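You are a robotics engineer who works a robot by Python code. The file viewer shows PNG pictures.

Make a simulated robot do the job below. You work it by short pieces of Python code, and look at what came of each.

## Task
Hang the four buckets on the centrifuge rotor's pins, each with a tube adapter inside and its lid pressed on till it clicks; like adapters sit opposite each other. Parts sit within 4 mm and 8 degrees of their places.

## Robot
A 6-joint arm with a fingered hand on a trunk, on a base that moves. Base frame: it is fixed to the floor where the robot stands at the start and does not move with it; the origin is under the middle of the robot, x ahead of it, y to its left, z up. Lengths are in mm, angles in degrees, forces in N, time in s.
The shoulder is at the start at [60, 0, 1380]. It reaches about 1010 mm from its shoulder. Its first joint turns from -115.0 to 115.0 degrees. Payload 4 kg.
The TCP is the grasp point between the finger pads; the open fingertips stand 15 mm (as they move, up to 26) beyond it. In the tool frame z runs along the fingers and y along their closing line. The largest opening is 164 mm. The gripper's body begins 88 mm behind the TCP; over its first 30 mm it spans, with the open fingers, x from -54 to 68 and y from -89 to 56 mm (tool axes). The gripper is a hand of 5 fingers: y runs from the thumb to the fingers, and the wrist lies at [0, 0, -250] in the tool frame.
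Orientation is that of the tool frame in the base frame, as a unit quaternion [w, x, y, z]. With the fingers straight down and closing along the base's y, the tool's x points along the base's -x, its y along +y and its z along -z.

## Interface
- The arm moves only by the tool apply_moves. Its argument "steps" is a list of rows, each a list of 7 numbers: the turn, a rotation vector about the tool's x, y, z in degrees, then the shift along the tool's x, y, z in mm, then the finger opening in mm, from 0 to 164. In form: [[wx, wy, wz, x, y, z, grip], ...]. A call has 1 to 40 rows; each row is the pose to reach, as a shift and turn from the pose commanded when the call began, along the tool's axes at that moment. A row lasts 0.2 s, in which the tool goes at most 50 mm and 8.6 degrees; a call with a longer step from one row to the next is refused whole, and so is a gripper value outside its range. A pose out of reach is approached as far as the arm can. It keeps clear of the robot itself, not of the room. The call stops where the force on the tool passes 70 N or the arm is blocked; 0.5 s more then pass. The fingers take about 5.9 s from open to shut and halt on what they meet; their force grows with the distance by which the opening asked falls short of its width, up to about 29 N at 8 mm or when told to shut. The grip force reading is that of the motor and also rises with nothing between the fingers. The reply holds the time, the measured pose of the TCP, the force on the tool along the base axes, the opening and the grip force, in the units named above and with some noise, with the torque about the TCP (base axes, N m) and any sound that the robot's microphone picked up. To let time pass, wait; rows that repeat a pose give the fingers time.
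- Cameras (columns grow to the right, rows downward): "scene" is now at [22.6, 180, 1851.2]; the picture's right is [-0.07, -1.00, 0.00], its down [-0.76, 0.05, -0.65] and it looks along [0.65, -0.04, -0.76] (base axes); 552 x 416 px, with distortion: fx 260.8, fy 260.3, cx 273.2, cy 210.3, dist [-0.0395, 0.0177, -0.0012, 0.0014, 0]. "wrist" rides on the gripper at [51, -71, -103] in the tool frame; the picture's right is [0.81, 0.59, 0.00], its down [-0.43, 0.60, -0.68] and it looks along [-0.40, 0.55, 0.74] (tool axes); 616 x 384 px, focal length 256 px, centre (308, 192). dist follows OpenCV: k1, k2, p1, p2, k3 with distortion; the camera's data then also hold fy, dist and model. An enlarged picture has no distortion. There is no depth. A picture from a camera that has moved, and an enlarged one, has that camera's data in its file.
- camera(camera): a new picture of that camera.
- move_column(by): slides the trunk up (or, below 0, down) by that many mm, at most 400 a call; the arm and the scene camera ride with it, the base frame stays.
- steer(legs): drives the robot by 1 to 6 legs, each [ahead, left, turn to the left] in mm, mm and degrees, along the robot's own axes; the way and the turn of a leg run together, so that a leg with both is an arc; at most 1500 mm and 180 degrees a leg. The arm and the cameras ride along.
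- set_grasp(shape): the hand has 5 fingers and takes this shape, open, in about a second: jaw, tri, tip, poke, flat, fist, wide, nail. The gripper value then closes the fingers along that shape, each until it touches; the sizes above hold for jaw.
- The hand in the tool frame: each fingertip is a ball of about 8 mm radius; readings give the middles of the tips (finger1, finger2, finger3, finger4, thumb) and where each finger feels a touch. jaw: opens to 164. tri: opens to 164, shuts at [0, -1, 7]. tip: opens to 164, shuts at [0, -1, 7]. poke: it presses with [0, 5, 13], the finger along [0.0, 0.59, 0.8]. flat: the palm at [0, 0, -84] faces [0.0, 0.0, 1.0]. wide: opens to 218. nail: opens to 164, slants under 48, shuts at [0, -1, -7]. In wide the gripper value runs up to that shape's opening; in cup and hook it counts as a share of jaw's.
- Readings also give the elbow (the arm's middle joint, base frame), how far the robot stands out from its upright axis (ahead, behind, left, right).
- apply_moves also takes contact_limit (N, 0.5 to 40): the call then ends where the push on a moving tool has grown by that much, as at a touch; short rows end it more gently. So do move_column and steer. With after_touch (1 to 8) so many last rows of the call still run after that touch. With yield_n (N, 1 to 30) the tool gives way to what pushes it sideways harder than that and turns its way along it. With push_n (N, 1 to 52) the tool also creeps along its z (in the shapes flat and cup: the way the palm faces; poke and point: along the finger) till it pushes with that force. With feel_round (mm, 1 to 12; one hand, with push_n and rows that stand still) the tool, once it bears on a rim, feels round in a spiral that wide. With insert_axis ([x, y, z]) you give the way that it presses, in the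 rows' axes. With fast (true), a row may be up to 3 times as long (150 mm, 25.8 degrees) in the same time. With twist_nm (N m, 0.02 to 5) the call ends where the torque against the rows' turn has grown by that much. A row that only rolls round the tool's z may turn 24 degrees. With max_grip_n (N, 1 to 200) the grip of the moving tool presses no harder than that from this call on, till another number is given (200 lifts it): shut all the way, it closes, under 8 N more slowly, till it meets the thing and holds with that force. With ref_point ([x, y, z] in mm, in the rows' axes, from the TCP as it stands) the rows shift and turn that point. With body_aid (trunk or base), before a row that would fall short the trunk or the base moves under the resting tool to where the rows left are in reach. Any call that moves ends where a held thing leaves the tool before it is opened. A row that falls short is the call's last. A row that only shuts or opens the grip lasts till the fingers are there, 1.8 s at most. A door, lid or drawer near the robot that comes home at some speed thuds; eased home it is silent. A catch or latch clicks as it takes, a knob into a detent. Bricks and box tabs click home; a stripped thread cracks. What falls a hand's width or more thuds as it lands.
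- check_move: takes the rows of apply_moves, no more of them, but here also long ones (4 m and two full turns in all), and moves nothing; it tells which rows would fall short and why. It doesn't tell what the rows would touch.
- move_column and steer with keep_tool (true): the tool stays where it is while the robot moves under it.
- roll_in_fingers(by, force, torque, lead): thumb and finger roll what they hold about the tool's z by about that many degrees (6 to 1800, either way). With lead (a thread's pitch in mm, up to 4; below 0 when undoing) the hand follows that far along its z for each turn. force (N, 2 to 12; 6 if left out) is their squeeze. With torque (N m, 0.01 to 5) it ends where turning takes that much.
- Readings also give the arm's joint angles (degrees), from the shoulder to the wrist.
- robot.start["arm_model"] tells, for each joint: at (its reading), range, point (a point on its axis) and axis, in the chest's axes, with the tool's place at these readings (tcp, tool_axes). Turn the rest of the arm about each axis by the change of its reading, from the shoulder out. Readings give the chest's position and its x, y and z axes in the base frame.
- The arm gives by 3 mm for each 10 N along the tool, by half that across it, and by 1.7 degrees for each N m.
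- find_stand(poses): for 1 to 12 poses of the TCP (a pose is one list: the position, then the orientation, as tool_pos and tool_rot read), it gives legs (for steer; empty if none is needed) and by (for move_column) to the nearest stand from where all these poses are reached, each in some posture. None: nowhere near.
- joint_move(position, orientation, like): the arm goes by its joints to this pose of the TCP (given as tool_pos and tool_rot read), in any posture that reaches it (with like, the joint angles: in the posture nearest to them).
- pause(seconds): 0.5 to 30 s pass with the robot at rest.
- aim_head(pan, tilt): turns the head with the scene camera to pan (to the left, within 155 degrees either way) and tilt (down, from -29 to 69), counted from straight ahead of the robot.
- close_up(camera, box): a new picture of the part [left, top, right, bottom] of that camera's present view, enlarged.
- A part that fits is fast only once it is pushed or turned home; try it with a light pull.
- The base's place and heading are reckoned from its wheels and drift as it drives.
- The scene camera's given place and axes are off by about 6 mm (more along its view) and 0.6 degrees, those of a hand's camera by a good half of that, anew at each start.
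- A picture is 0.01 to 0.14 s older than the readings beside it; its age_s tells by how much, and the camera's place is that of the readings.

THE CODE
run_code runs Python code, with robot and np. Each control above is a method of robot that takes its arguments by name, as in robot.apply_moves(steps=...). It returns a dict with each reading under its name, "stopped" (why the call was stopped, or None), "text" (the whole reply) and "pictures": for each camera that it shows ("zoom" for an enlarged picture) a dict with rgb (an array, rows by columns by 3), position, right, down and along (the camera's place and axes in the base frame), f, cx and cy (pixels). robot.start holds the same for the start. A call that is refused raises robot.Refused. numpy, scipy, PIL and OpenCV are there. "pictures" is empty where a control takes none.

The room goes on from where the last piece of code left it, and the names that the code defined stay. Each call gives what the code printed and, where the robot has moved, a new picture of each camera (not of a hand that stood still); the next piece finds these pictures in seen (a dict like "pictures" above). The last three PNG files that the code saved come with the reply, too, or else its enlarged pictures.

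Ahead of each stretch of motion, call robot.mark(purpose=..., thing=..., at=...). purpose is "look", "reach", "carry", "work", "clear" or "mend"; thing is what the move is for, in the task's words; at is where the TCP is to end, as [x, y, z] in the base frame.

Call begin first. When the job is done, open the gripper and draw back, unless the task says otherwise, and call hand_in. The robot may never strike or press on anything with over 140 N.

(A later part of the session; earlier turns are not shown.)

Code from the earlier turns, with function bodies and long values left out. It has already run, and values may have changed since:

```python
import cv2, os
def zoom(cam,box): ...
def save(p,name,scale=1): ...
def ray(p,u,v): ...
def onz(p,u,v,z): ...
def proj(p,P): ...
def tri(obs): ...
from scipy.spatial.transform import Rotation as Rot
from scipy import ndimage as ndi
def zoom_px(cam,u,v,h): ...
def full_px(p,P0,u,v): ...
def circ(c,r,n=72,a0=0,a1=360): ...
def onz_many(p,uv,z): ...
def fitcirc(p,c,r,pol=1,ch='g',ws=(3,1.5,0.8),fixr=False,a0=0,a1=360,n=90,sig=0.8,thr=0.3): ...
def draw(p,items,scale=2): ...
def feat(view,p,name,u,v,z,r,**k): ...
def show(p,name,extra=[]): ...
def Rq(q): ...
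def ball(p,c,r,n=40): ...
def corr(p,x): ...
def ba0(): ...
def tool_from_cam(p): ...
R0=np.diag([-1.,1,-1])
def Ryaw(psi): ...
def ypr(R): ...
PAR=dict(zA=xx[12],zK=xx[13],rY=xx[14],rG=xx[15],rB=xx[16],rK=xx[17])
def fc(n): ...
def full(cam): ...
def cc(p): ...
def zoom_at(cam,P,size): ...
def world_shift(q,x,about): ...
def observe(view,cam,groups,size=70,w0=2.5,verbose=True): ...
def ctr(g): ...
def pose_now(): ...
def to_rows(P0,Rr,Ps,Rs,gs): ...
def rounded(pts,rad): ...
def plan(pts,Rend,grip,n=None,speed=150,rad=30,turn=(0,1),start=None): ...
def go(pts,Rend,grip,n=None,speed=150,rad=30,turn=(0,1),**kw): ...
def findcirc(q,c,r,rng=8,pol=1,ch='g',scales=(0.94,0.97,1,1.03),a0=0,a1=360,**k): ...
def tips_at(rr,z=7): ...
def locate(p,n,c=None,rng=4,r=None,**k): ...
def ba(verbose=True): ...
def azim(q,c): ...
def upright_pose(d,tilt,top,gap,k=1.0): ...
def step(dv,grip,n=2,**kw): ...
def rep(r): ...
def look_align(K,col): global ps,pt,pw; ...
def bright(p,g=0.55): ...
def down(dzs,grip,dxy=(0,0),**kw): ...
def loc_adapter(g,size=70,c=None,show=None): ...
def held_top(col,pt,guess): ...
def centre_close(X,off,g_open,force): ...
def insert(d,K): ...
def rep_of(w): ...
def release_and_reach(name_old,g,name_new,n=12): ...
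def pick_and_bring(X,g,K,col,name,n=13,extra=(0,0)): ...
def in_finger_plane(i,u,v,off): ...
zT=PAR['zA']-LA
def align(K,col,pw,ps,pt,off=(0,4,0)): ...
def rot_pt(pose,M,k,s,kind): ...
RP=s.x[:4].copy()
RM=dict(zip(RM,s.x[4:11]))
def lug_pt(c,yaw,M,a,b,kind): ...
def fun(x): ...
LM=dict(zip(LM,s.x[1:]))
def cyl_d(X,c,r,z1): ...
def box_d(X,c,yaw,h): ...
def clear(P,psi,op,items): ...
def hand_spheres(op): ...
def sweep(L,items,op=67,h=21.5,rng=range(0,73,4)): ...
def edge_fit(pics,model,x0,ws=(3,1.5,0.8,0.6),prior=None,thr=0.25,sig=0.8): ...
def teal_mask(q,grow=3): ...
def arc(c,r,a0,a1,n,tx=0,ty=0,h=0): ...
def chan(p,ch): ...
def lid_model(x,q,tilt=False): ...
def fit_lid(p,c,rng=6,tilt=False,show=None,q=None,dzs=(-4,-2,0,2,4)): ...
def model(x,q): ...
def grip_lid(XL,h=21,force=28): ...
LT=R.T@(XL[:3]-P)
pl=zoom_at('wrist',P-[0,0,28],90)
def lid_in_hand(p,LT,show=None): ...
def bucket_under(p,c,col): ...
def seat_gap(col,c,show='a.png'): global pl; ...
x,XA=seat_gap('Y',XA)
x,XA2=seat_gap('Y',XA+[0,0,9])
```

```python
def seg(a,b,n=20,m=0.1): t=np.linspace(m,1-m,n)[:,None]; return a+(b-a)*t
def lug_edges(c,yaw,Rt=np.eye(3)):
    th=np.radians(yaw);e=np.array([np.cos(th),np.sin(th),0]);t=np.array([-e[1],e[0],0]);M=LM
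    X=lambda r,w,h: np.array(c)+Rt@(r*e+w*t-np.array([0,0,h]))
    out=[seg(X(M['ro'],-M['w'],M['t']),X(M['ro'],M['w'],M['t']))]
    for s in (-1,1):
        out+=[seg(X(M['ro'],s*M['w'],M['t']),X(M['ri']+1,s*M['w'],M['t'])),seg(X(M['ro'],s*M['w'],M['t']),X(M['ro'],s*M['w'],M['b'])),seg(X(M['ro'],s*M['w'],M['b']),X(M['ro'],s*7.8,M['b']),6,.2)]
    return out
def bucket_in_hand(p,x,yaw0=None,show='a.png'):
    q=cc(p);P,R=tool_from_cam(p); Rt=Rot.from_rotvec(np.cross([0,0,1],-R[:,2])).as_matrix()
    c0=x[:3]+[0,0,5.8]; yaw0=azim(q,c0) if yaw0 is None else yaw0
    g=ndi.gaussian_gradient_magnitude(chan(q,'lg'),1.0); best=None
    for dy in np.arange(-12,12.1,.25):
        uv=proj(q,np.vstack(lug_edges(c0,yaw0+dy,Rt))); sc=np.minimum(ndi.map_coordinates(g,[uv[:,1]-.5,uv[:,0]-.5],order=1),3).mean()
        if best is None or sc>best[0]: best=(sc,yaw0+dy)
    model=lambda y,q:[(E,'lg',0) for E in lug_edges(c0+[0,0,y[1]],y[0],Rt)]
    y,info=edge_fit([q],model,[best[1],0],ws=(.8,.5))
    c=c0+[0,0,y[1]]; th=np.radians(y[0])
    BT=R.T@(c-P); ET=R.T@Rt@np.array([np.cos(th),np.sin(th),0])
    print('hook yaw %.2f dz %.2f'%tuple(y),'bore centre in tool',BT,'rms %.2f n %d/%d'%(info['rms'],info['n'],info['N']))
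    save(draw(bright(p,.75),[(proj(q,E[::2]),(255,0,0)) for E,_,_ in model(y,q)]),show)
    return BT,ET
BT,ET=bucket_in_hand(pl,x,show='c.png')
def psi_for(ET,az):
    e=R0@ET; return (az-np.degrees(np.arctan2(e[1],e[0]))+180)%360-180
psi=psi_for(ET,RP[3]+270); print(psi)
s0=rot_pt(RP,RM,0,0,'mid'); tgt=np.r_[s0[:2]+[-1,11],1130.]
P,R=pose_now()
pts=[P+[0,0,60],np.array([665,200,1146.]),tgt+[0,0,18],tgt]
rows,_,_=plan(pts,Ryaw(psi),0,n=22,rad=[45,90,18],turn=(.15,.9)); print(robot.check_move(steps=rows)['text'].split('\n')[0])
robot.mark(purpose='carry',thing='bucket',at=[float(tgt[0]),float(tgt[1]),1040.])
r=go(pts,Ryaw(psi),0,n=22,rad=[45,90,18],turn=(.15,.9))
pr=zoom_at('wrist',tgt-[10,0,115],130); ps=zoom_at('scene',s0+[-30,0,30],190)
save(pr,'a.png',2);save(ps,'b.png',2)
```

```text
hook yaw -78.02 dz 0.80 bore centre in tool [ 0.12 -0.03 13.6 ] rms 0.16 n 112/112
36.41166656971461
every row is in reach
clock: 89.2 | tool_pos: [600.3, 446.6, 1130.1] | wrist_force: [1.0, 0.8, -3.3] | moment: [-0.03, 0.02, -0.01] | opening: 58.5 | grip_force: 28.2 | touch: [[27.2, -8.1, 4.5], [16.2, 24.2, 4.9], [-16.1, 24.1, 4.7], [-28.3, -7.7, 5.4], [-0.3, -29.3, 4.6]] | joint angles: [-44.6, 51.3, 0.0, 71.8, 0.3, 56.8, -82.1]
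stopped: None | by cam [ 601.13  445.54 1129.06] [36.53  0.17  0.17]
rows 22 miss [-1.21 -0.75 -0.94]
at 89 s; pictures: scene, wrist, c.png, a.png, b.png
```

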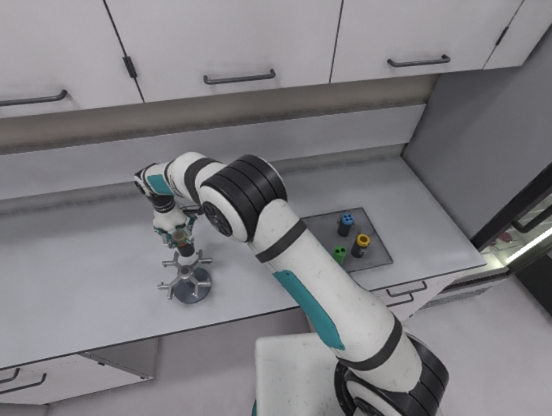

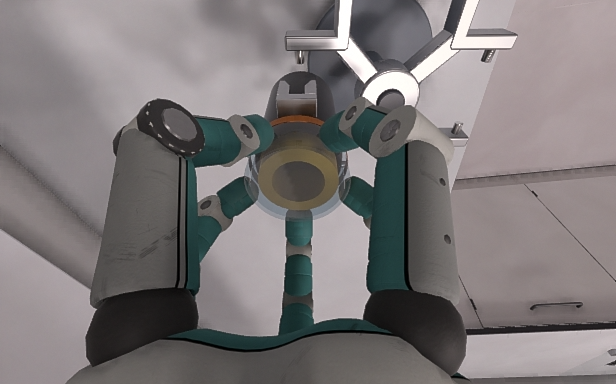

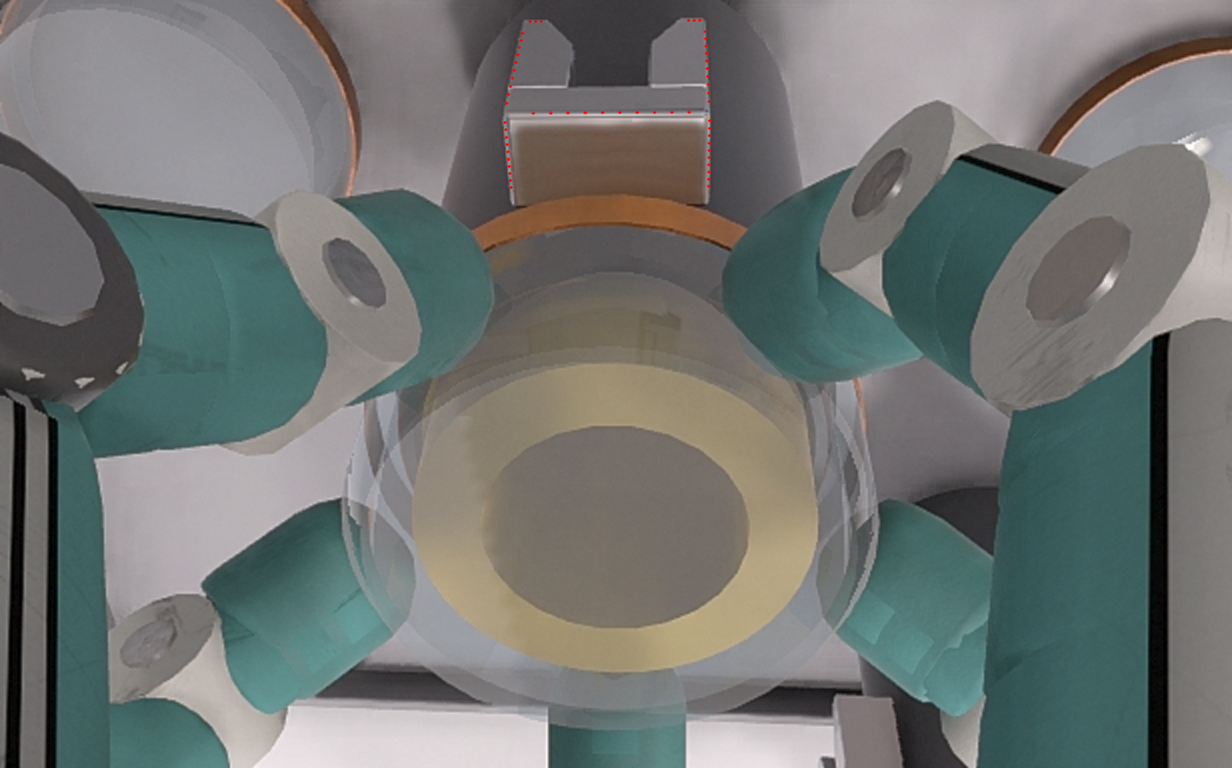

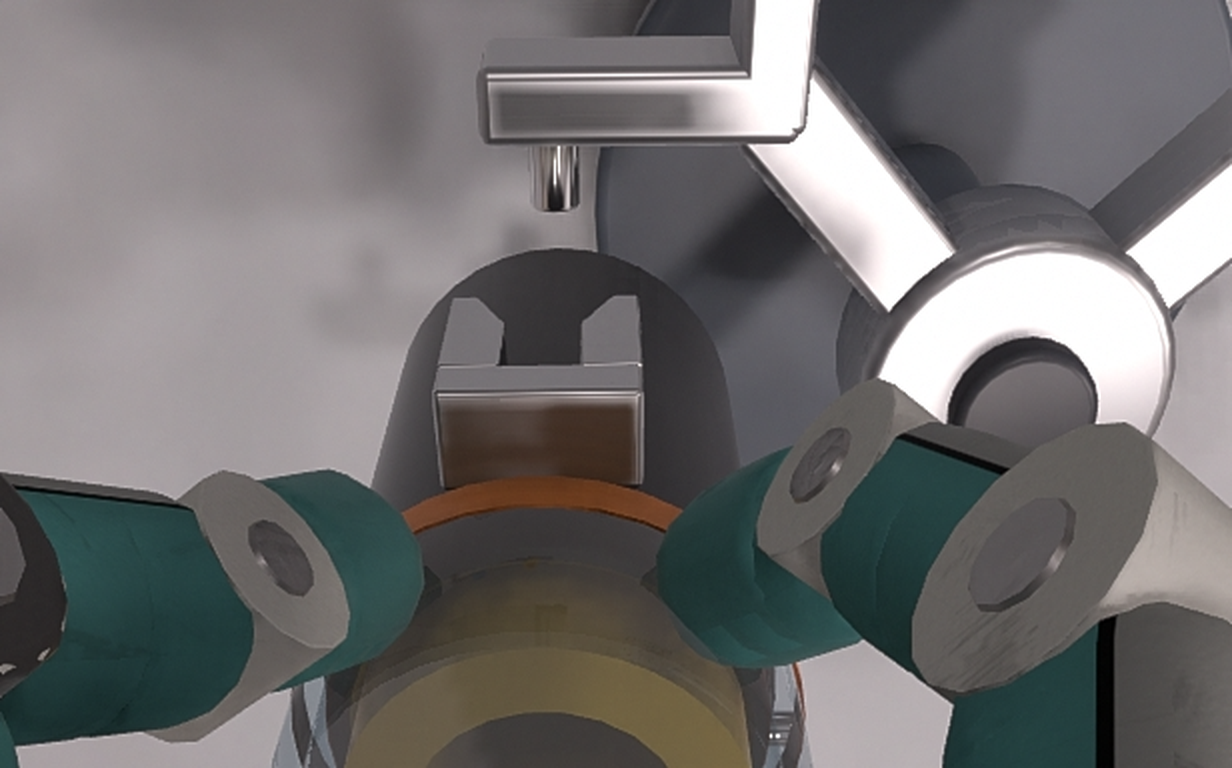

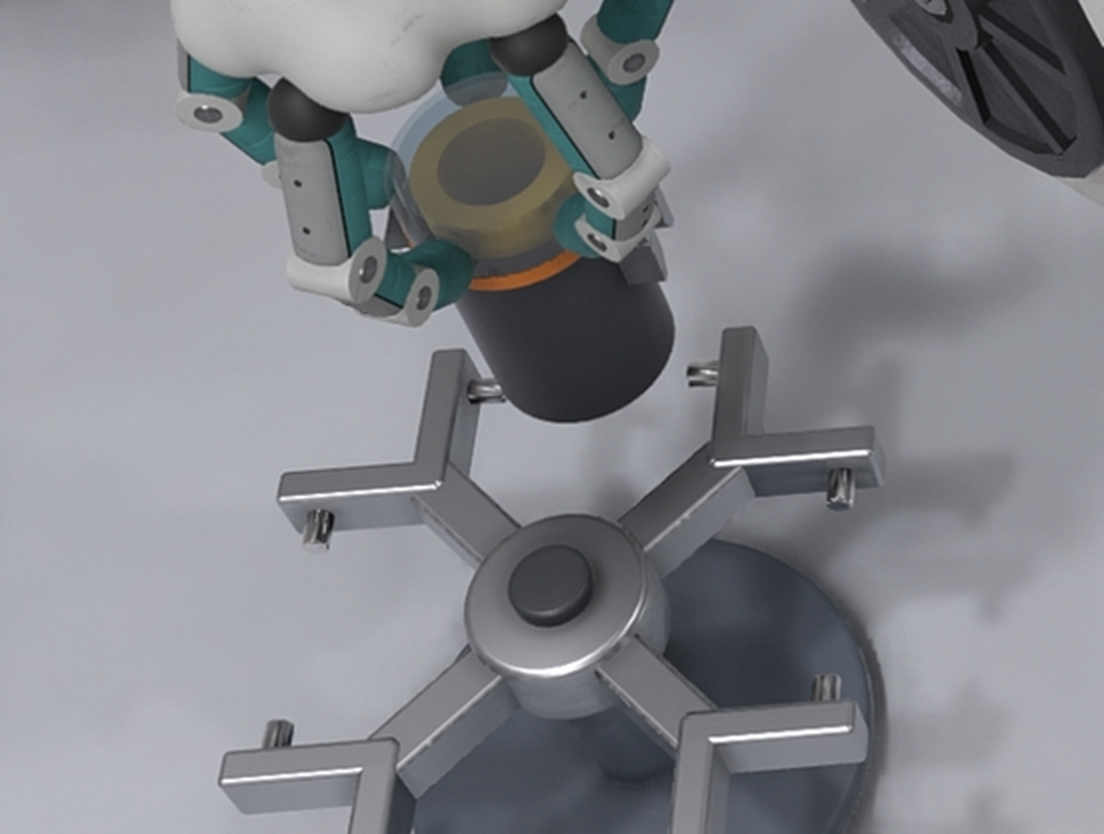

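```python
RM['pr']=3.9; RM['bev']=0.35
def rotor_edges(pose,M,q,slots=range(4)):
    out=[];o=q['position'];Z=np.array([0,0,1.])
    for k in slots:
        th=np.radians(pose[3]+90*k); er=np.array([np.cos(th),np.sin(th),0]); et=np.array([-er[1],er[0],0])
        th0=np.radians(RP[3]+90*k); er0=np.array([np.cos(th0),np.sin(th0),0]); et0=np.array([-er0[1],er0[0],0]); o0=o-q.get('ref',RP[:3])
        for s in (-1,1):
            X=lambda a,b,c: np.array(pose[:3])+a*er+s*b*et-c*Z
            oa,ob=o0@er0,s*(o0@et0); b_=M['bev']
            g,g2,e,h=M['g']+b_*.5,M['g']+M['t']-b_*.5,M['e']-b_*.5,M['h']-b_*.5
            zi=h if ob<39 else b_*.5; zo=h if ob>48.6 else b_*.5; ze=h if oa>87 else b_*.5
            out+=[seg(X(52,g,zi),X(71,g,zi),14),seg(X(55,g2,zo),X(e,g2,zo),18),seg(X(e,g,ze),X(e,g2,ze),8,.2)]
            c=X(M['rp'],33,M['hp']); n=np.cross(et,o-c); n/=np.linalg.norm(n)
            for sg in (-1,1): out.append(seg(X(M['rp'],29.5,M['hp'])+sg*M['pr']*n,X(M['rp'],35,M['hp'])+sg*M['pr']*n,6,0))
    return out
def poly_mask(q,polys):
    m=np.zeros(q['rgb'].shape[:2],np.uint8)
    for P in polys:
        P=P[(P-q['position'])@q['along']>5]
        if len(P)>2: cv2.fillConvexPoly(m,cv2.convexHull(np.clip(proj(q,P),-5000,5000).astype(np.int32)),1)
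    return m>0
_sph=np.array([[np.cos(a)*np.cos(b),np.sin(a)*np.cos(b),np.sin(b)] for a in np.linspace(0,6.28,12) for b in np.linspace(-1.57,1.57,7)])
def bucket_polys(c,az):
    th=np.radians(az);e=np.array([np.cos(th),np.sin(th),0]);t=np.array([-e[1],e[0],0])
    return [np.vstack([circ(c+[0,0,19],30.5,24),circ(c-[0,0,87],28,24)]),np.array([c+a*38*e+b*12.5*t-[0,0,h] for a in(-1,1) for b in(-1,1) for h in(9,38)])]
HUNG=[]
def occl(q,P,R,pose,op=58):
    S=hand_spheres(op); polys=[P+R@s[:3]+(s[3]+3)*_sph for s in S[:-1]]
    e=R@ET; polys+=bucket_polys(P+R@BT,np.degrees(np.arctan2(e[1],e[0])))
    for k in HUNG: polys+=bucket_polys(rot_pt(pose,RM,k,0,'mid')+[0,0,21],pose[3]+90*k+90)
    return poly_mask(q,polys)
def fit_rotor(qs_,pose0,rng=5,dims=()):
    G=[ndi.gaussian_gradient_magnitude(chan(q,'lg'),1.5)*~q['mask'] for q in qs_]; best=None
    for q in qs_: q['ref']=np.array(pose0[:3])
    E=[np.vstack(rotor_edges(pose0,RM,q)) for q in qs_]
    for dz in ((-3,-1.5,0,1.5,3) if rng>1.5 else (0,)):
        for dx in np.arange(-rng,rng+.1,.5):
            for dy in np.arange(-rng,rng+.1,.5):
                sc=0
                for q,g,e in zip(qs_,G,E):
                    uv=proj(q,e+[dx,dy,dz]); sc+=np.minimum(ndi.map_coordinates(g,[uv[:,1]-.5,uv[:,0]-.5],order=1),3).sum()
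                if best is None or sc>best[0]: best=(sc,np.array(pose0)+[dx,dy,dz,0])
    def model(x,q):
        M=dict(RM); M.update(zip(dims,x[4:])); return [(e,'lg',0) for e in rotor_edges(x[:4],M,q)]
    x,info=edge_fit(qs_,model,np.r_[best[1],[RM[k] for k in dims]],ws=(1.2,.8,.5))
    info['draw']=[draw(q,[(proj(q,e[::2]),(255,0,0)) for e,_,_ in model(x,q)]) for q in qs_]
    return x,info
pr2=zoom_px('wrist',440,85,170)
P,R=pose_now(); g0=RP+[-2,11,-2,0]
qq=[cc(pr),cc(pr2)]
for q in qq: q['mask']=occl(q,P,R,g0)
xr,info=fit_rotor(qq,g0); print(xr,xr-RP,info['rms'],info['n'],info['N'])
xr2,info=fit_rotor(qq,xr,rng=0,dims=('g','t','h','rp','hp','pr')); print(xr2,info['rms'],info['n'],info['N'])
save(info['draw'][0],'a.png');save(info['draw'][1],'b.png')
print('bore - slot',P+R@BT-rot_pt(xr,RM,0,0,'mid'))
q=cc(ps); q['mask']=occl(q,P-(xr-RP)[:3],R,RP); xs,info=fit_rotor([q],RP,rng=1); print(xs,info['rms'],info['n'],info['N']);save(info['draw'][0],'c.png')
```

```text
[ 525.17  446.35 1014.72    1.11] [-1.2  12.45 -2.18  0.07] 0.1130942054737264 140 145
[ 524.46  447.13 1013.76    1.1    39.66    9.17   22.99   77.46    9.99    3.7 ] 0.05789875255662299 147 158
bore - slot [ -1.13  -2.35 109.86]
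[ 524.69  433.13 1019.78    1.02] 0.14236405769591362 188 307
at 89 s; pictures: a.png, b.png, c.png
```

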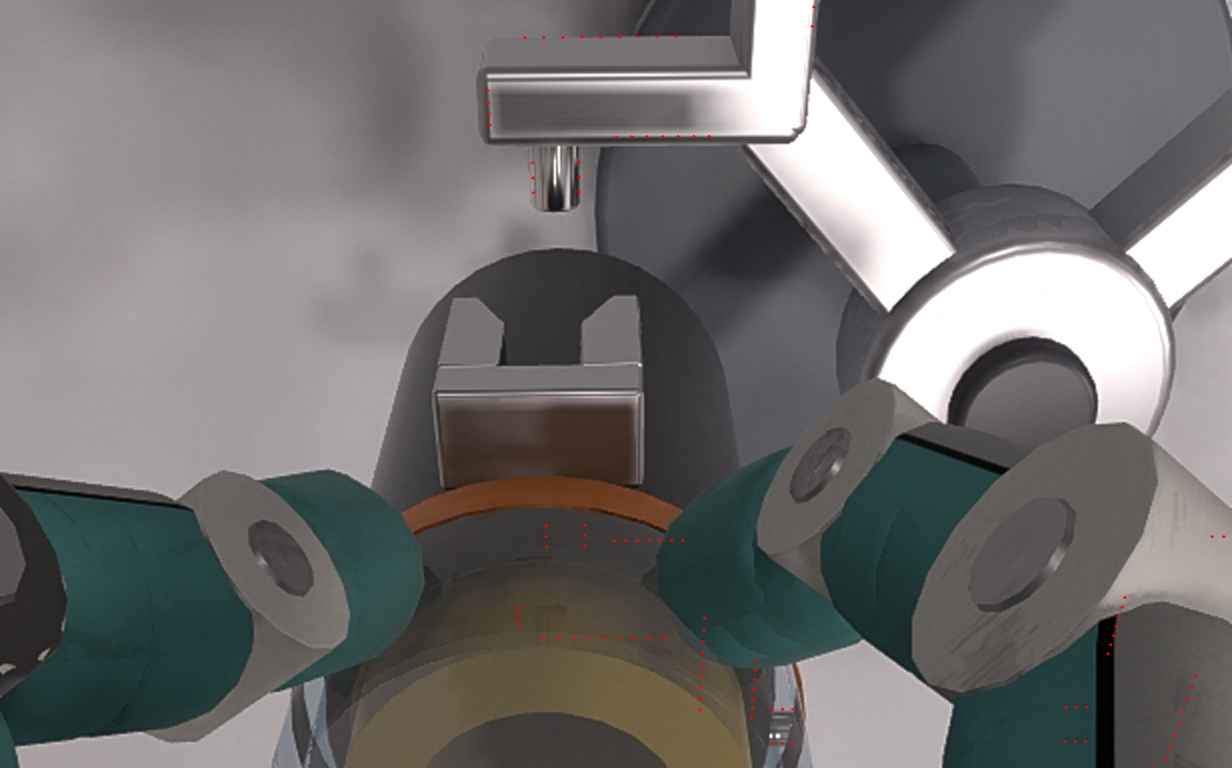

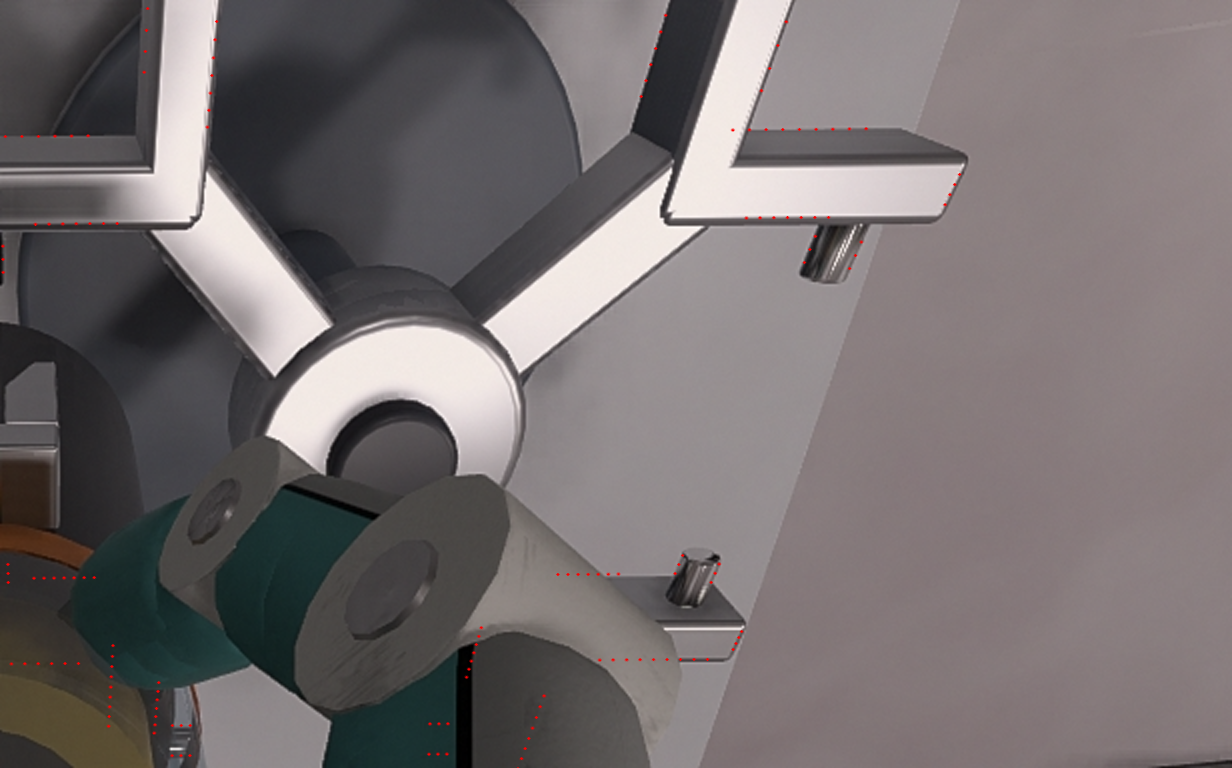

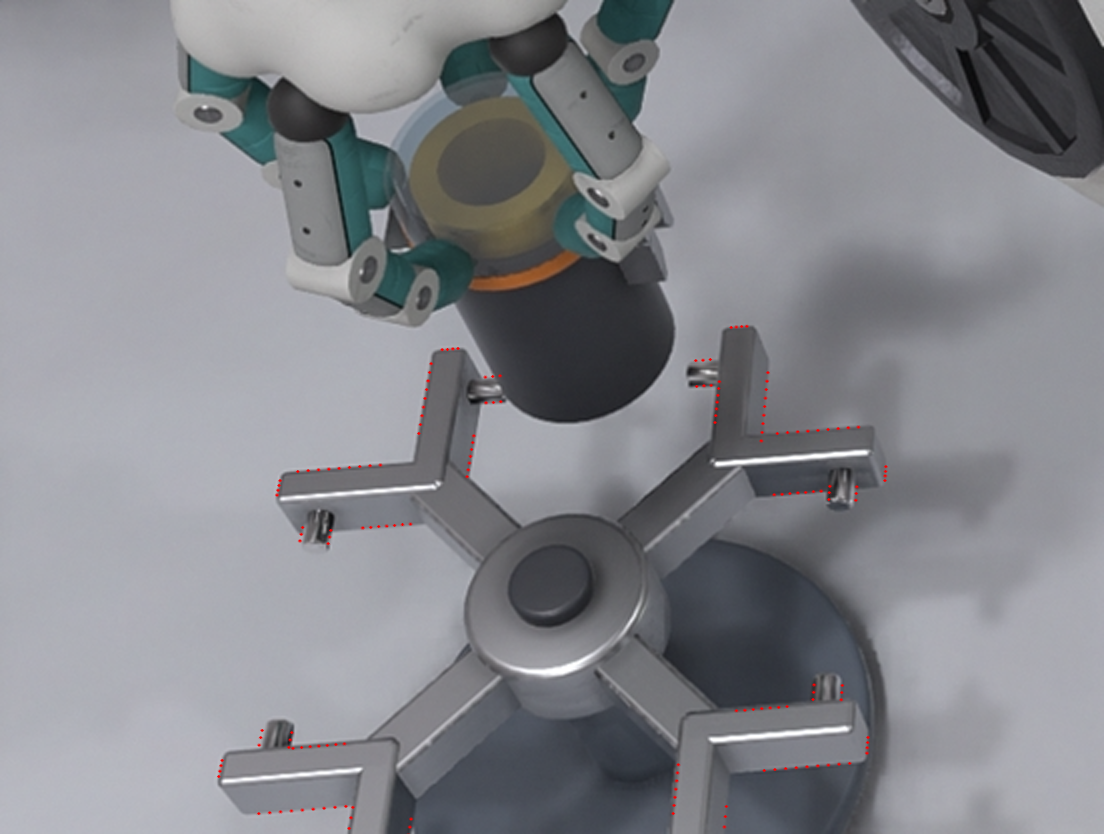

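```python
HK=PAR['zK']-zT; print(HK)
q=cc(pr); cb=P+R@(BT+[0,0,HK]); a=azim(q,cb)
fb=findcirc(q,cb,26.5,rng=3,scales=(1,),a0=a-70,a1=a+70,fixr=True); print('foot by wrist - by hand axis',fb['c']-cb,fb['rms'],fb['n'])
sl=rot_pt(xr,RM,0,0,'mid')
print('pin tip',onz(q,555/2,211.5/2,sl[2]+3.6)-sl, onz(cc(pr2),822/2,283/2,sl[2]+3.6)-rot_pt(xr,RM,2,0,'mid'),onz(cc(pr2),701/2,556/2,sl[2])-rot_pt(xr,RM,2,0,'mid'))
print('foot - slot (wrist)',fb['c']-sl)
q=cc(ps); sw=rot_pt(RP,RM,0,0,'mid')
print('scene pin',onz(q,690/2,374/2,sw[2])-sw)
for h in (22,24,26):
    c=sw+[-1,-2,h];a=azim(q,c);f=findcirc(q,c,26.5,rng=4,scales=(1,),a0=a-70,a1=a+70,fixr=True);print(h,f['c']-sw,f['rms'],f['n'])
```

```text
85.90473560437295
foot by wrist - by hand axis [0.18 0.35 0.  ] 0.03595018100631798 70
pin tip [  0.45 -27.41   3.6 ] [  2.36 -27.25   3.6 ] [-0.23 28.46  0.  ]
foot - slot (wrist) [-1.21 -1.75 23.96]
scene pin [  0.58 -27.56  -0.  ]
22 [-0.67 -1.42 22.  ] 0.033985756719443844 90
24 [-1.85 -2.06 24.  ] 0.03896035858081616 90
26 [-3.04 -2.7  26.  ] 0.04775491746317578 90
at 89 s; pictures: none, as the robot has not moved
```

```python
r=step([1.0,2.0,-17],0,n=3)
def foot_scene(k,h,show=None):
    global ps
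    sw=rot_pt(RP,RM,k,0,'mid'); ps=zoom_at('scene',(sw+RP[:3])/2+[0,0,20],190); q=cc(ps)
    c=sw+[0,0,h];a=azim(q,c);f=findcirc(q,c,26.5,rng=4,scales=(1,),a0=a-70,a1=a+70,fixr=True);print('scene: foot - slot',f['c']-sw,'%.2f %d'%(f['rms'],f['n']))
    if show: save(draw(ps,[(f['uv'][::3],(255,0,0))]),show)
    return f['c']-sw
def rotor_wrist(k,guess,rng=3,show=('a.png',)):
    global pr,pr2
    P,R=pose_now(); e=R@ET; sl=rot_pt(guess,RM,k,0,'mid')
    pr=zoom_at('wrist',sl+30*e+(guess[:3]-sl)*.15,90); pr2=zoom_at('wrist',guess[:3]+20*e,130)
    qq=[cc(p) for p in (pr,pr2) if p is not None]
    for q in qq: q['mask']=occl(q,P,R,guess)
    xr,info=fit_rotor(qq,guess,rng=rng); sl=rot_pt(xr,RM,k,0,'mid')
    d=P+R@BT-sl; dyaw=(np.degrees(np.arctan2(e[1],e[0]))-xr[3]-90*k)%180-90
    print('rotor',xr,'rms %.2f n %d/%d'%(info['rms'],info['n'],info['N']),'| bore - slot',d,'foot - slot',d+R[:,2]*HK,'yaw off %.2f'%dyaw)
    for nm,im in zip(show,info['draw']): save(im,nm)
    return xr,d,dyaw
RM.update(g=38.9,t=10.1,e=87.4,h=21.5,hp=10.0,gp=27.9); RP[2]+=0.8
xr,d,dyaw=rotor_wrist(0,xr); foot_scene(0,d[2]-HK,'b.png')
```

```text
clock: 90.5 | tool_pos: [602.2, 448.9, 1112.5] | wrist_force: [0.3, 0.0, -2.6] | moment: [0.0, 0.0, 0.0] | opening: 58.5 | grip_force: 28.0 | touch: [[28.1, -8.2, 5.8], [15.7, 23.2, 5.2], [-15.6, 23.9, 4.9], [-28.0, -8.1, 5.1], [-0.2, -29.0, 5.1]] | joint angles: [-44.6, 53.1, 0.0, 71.2, 0.3, 55.6, -82.0]
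stopped: None | by cam [ 602.83  448.79 1111.78] [36.46  0.17  0.24]
moved [  1.71   3.24 -17.28]
rotor [ 526.28  448.69 1014.04    1.01] rms 0.12 n 138/160 | bore - slot [-0.54 -1.29 94.13] foot - slot [-0.8  -0.93  8.23] yaw off 0.08
scene: foot - slot [-1.43 -0.51  8.23] 0.05 90
at 91 s; pictures: scene, wrist, a.png, b.png
```

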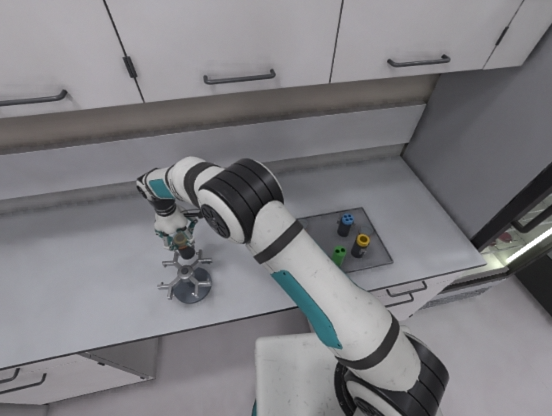

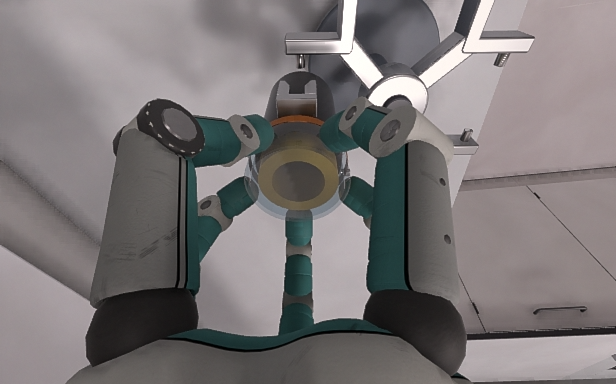

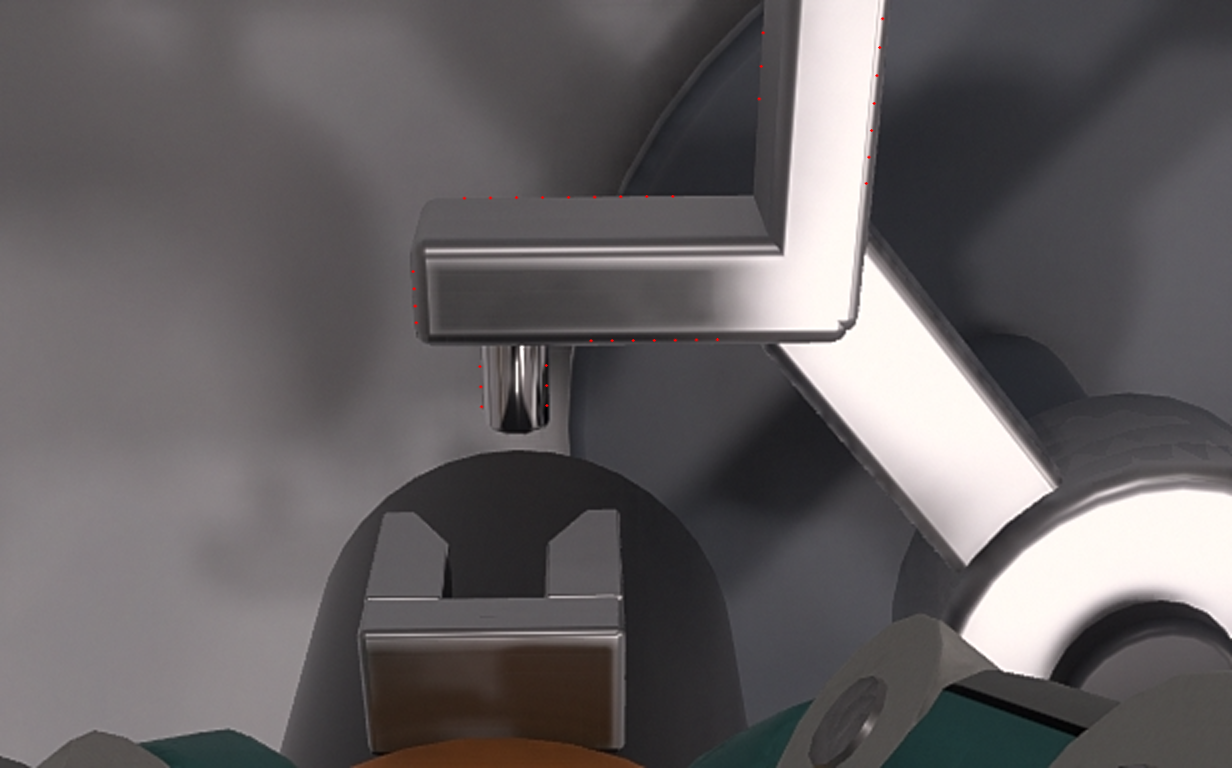

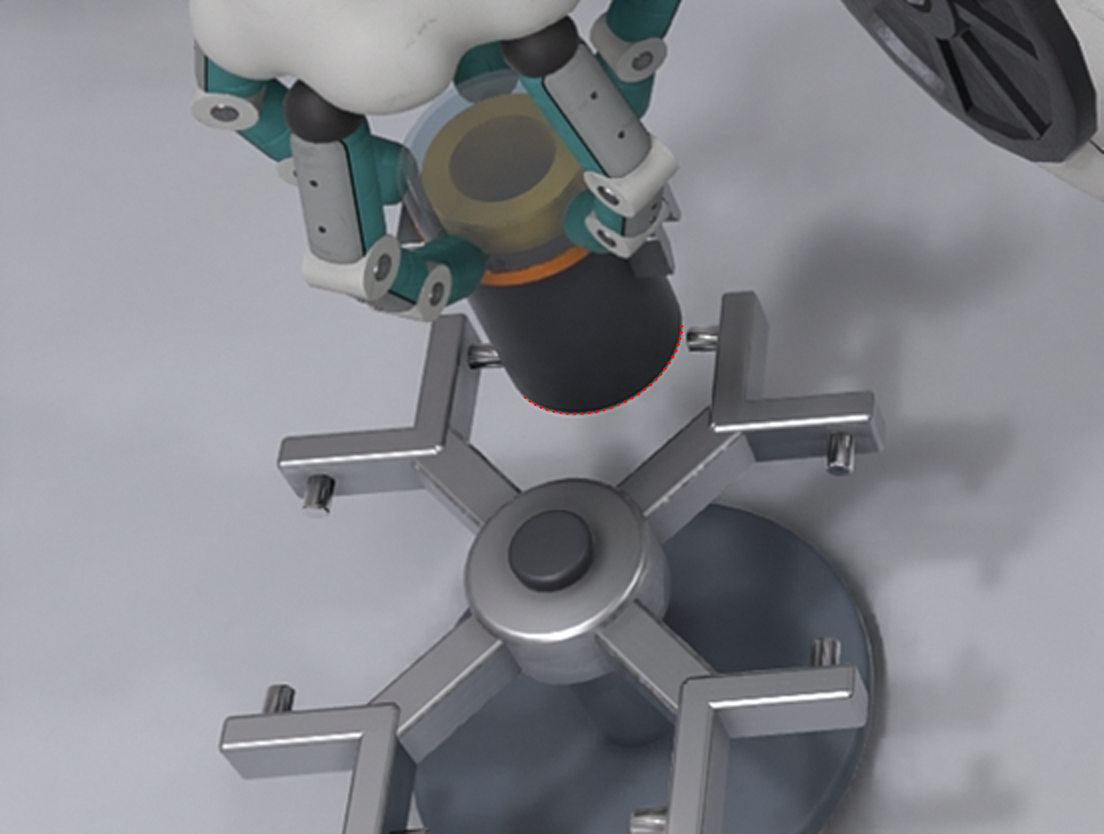

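```python
r=down([2,4,6,9,14,19,24,29,34,39,44,48,50],0,dxy=(0.6,0.7),contact_limit=4)
xr,d,dyaw=rotor_wrist(0,xr); ps=zoom_at('scene',rot_pt(RP,RM,0,0,'mid')+[-30,0,20],190); save(ps,'b.png',2)
```

```text
clock: 93.6 | tool_pos: [603.9, 448.2, 1063.6] | wrist_force: [-0.8, 0.2, -2.9] | moment: [0.02, 0.03, -0.02] | opening: 58.5 | grip_force: 28.3 | touch: [[27.7, -8.0, 5.5], [15.9, 24.9, 5.0], [-16.5, 24.2, 4.6], [-27.6, -8.0, 5.0], [-0.5, -29.5, 4.8]] | joint angles: [-44.5, 57.9, 0.0, 70.1, 0.3, 51.8, -82.2]
stopped: None | by cam [ 605.14  447.71 1064.59] [36.41  0.1   0.26]
moved [  2.31  -1.08 -47.18]
rotor [ 526.59  448.5  1015.81    0.93] rms 0.13 n 101/133 | bore - slot [ 1.47 -2.08 45.19] foot - slot [  1.31  -1.69 -40.72] yaw off 0.10
at 94 s; pictures: scene, wrist, a.png, b.png
```

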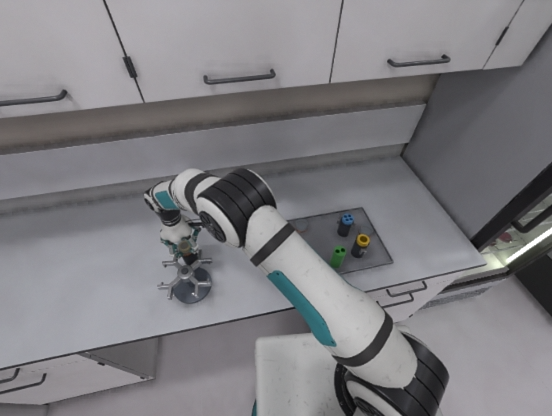

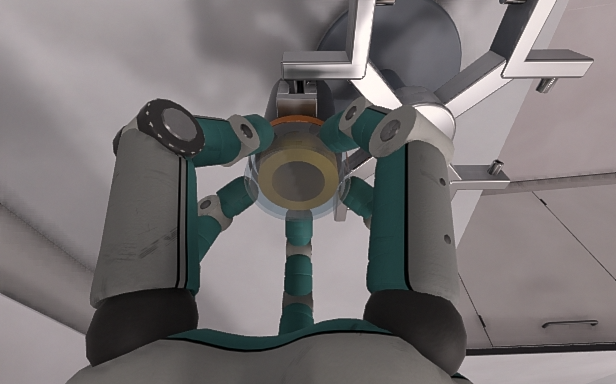

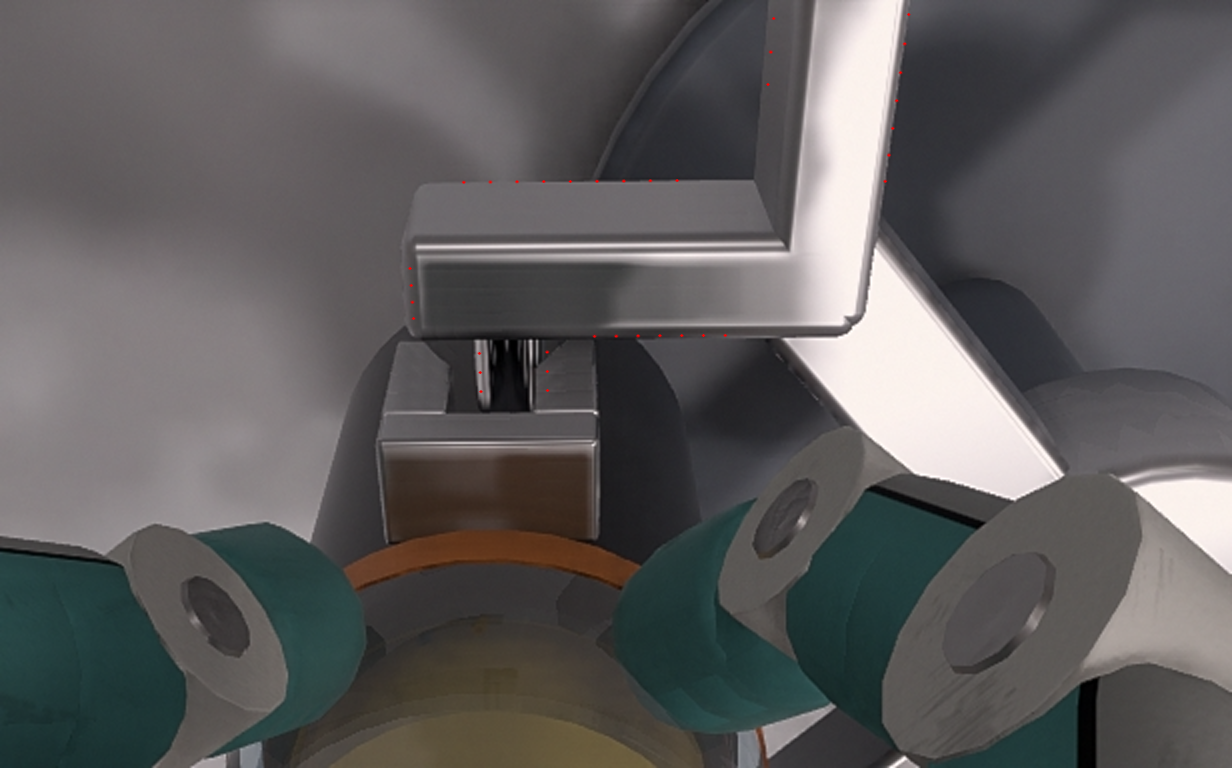

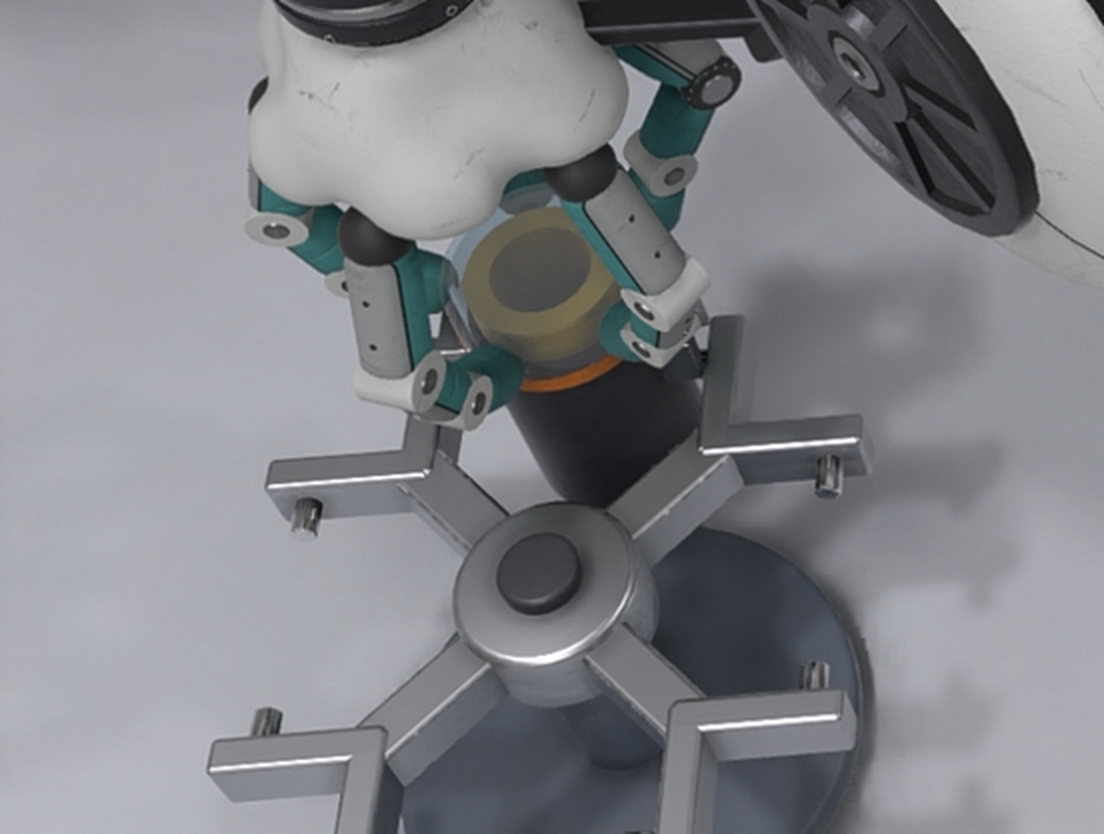

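```python
r=down([2,5,9,13,17,20,22,23,24,25,26,27],0,dxy=(-1.1,1.0),contact_limit=3)
xr,d,dyaw=rotor_wrist(0,xr); ps=zoom_at('scene',rot_pt(RP,RM,0,0,'mid')+[-30,0,20],190); save(ps,'b.png',2)
```

```text
clock: 95.8 | tool_pos: [602.6, 449.1, 1043.4] | wrist_force: [0.2, -0.1, -2.3] | moment: [-0.07, -0.02, 0.0] | opening: 56.9 | grip_force: 27.8 | touch: [[27.5, -7.5, 5.2], [16.1, 23.6, 4.9], [-15.6, 24.5, 4.5], [-27.9, -7.5, 5.4], [-0.2, -29.0, 4.8]] | joint angles: [-44.7, 60.3, 0.0, 69.1, 0.2, 50.5, -81.9] | stopped in row 8: the force on the tool changed by as much as was asked; the commanded pose now lies on the row's line, as far along as the tool got
stopped: stopped in row 8: the force on the tool changed by as much as was asked; the commanded pose now lies on the row's line, as far along as the tool got | by cam [ 603.16  448.93 1042.27] [36.47  0.03  0.05]
moved [ -1.98   1.22 -22.32]
rotor [ 525.76  448.02 1014.65    1.01] rms 0.11 n 144/202 | bore - slot [ 0.34 -0.54 24.02] foot - slot [  0.29  -0.47 -61.89] yaw off 0.09
at 96 s; pictures: scene, wrist, a.png, b.png
```

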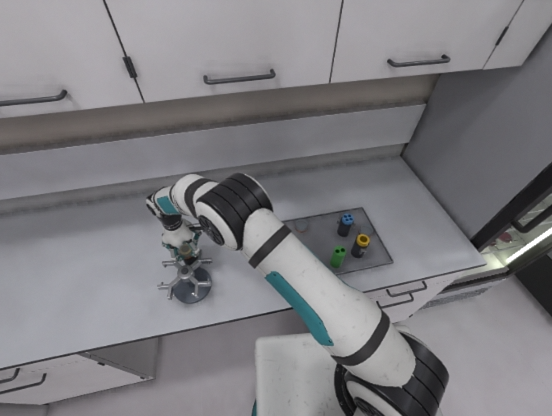

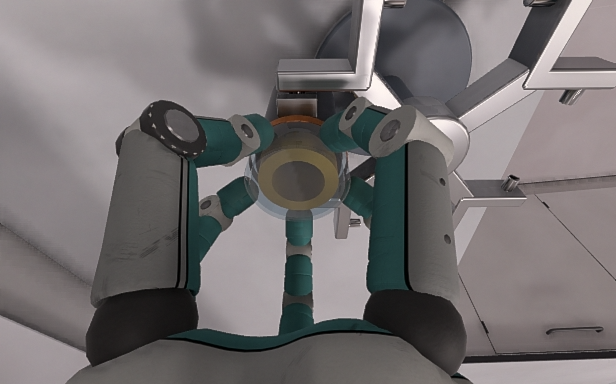

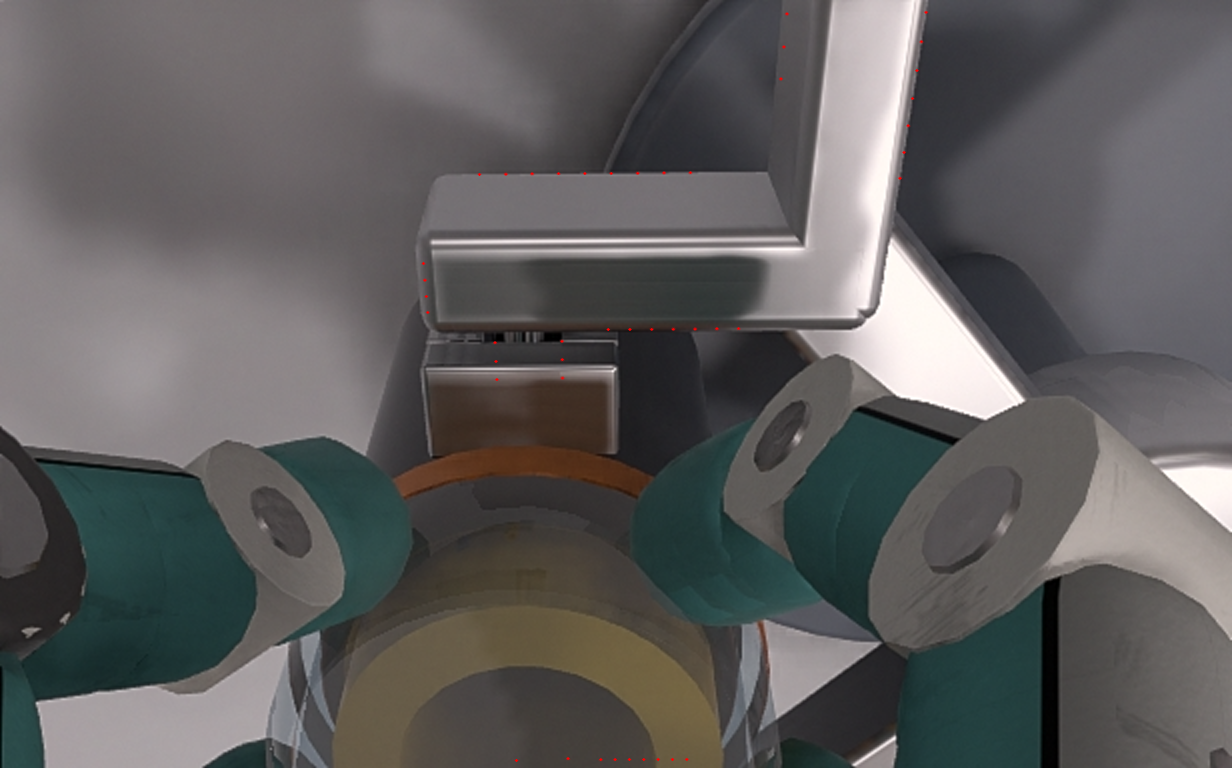

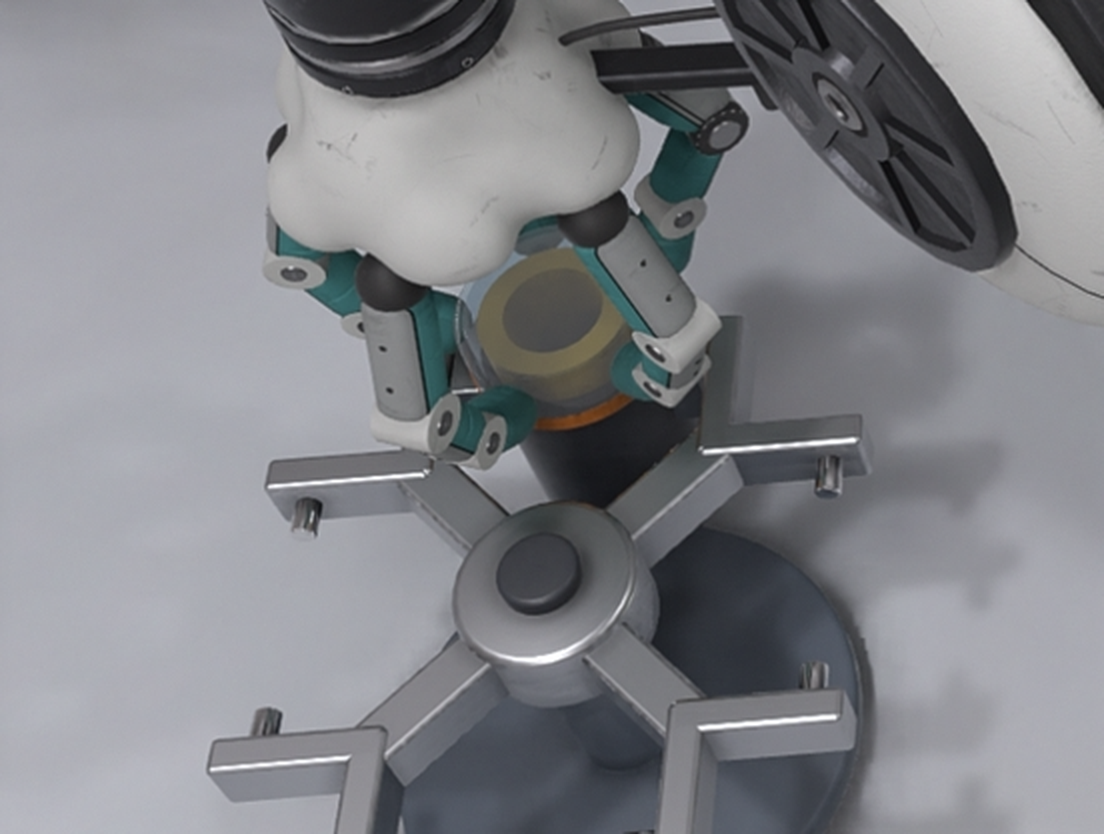

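```python
P,R=pose_now()
x0,XA0=seat_gap('Y',P-[0,0,1])
robot.mark(purpose='clear',thing='bucket',at=(P+[0,0,40]).tolist())
r=robot.apply_moves(steps=[[0,0,0,0,0,1,0],[0,0,0,0,0,1,70]]); P2,R2=rep(r)
x1,XA1=seat_gap('Y',P-[0,0,2]); print('adapter top rel TCP before/after',XA0-P,XA1-P2)
xr,d,dyaw=rotor_wrist(0,xr,show=('b.png',)); print('adapter top - slot',XA1-rot_pt(xr,RM,0,0,'mid'))
```

```text
lid in hand [ 0.06  0.19 20.57] tilt [0.25 0.29] tool tilt [0.05 0.03] rms 0.10 n 160/168
adapter top [ 602.77  449.84 1041.41] lid bottom - seat [ 0.22 -0.77  1.  ]
clock: 97.3 | tool_pos: [600.5, 448.8, 1041.1] | wrist_force: [0.9, 0.2, -0.1] | moment: [0.02, 0.0, -0.04] | opening: 70.7 | grip_force: 0.2 | joint angles: [-44.7, 60.2, 0.0, 69.4, 0.3, 50.2, -82.0]
stopped: None | by cam [ 602.69  446.96 1041.88] [36.41  0.19  0.12]
lid in hand [ 0.02 -0.65 20.05] tilt [-5.88  0.58] tool tilt [0.12 0.19] rms 0.14 n 128/140
adapter top [ 602.75  448.32 1042.53] lid bottom - seat [ 0.25 -1.86 -0.01]
adapter top rel TCP before/after [-0.39  0.91 -0.87] [0.06 1.37 0.65]
rotor [ 526.27  446.81 1016.07    0.93] rms 0.14 n 173/201 | bore - slot [-0.68 -1.17 22.21] foot - slot [ -0.96  -1.   -63.7 ] yaw off 0.10
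adapter top - slot [-0.49  0.26 36.46]
at 97 s; pictures: scene, wrist, a.png, b.png
```

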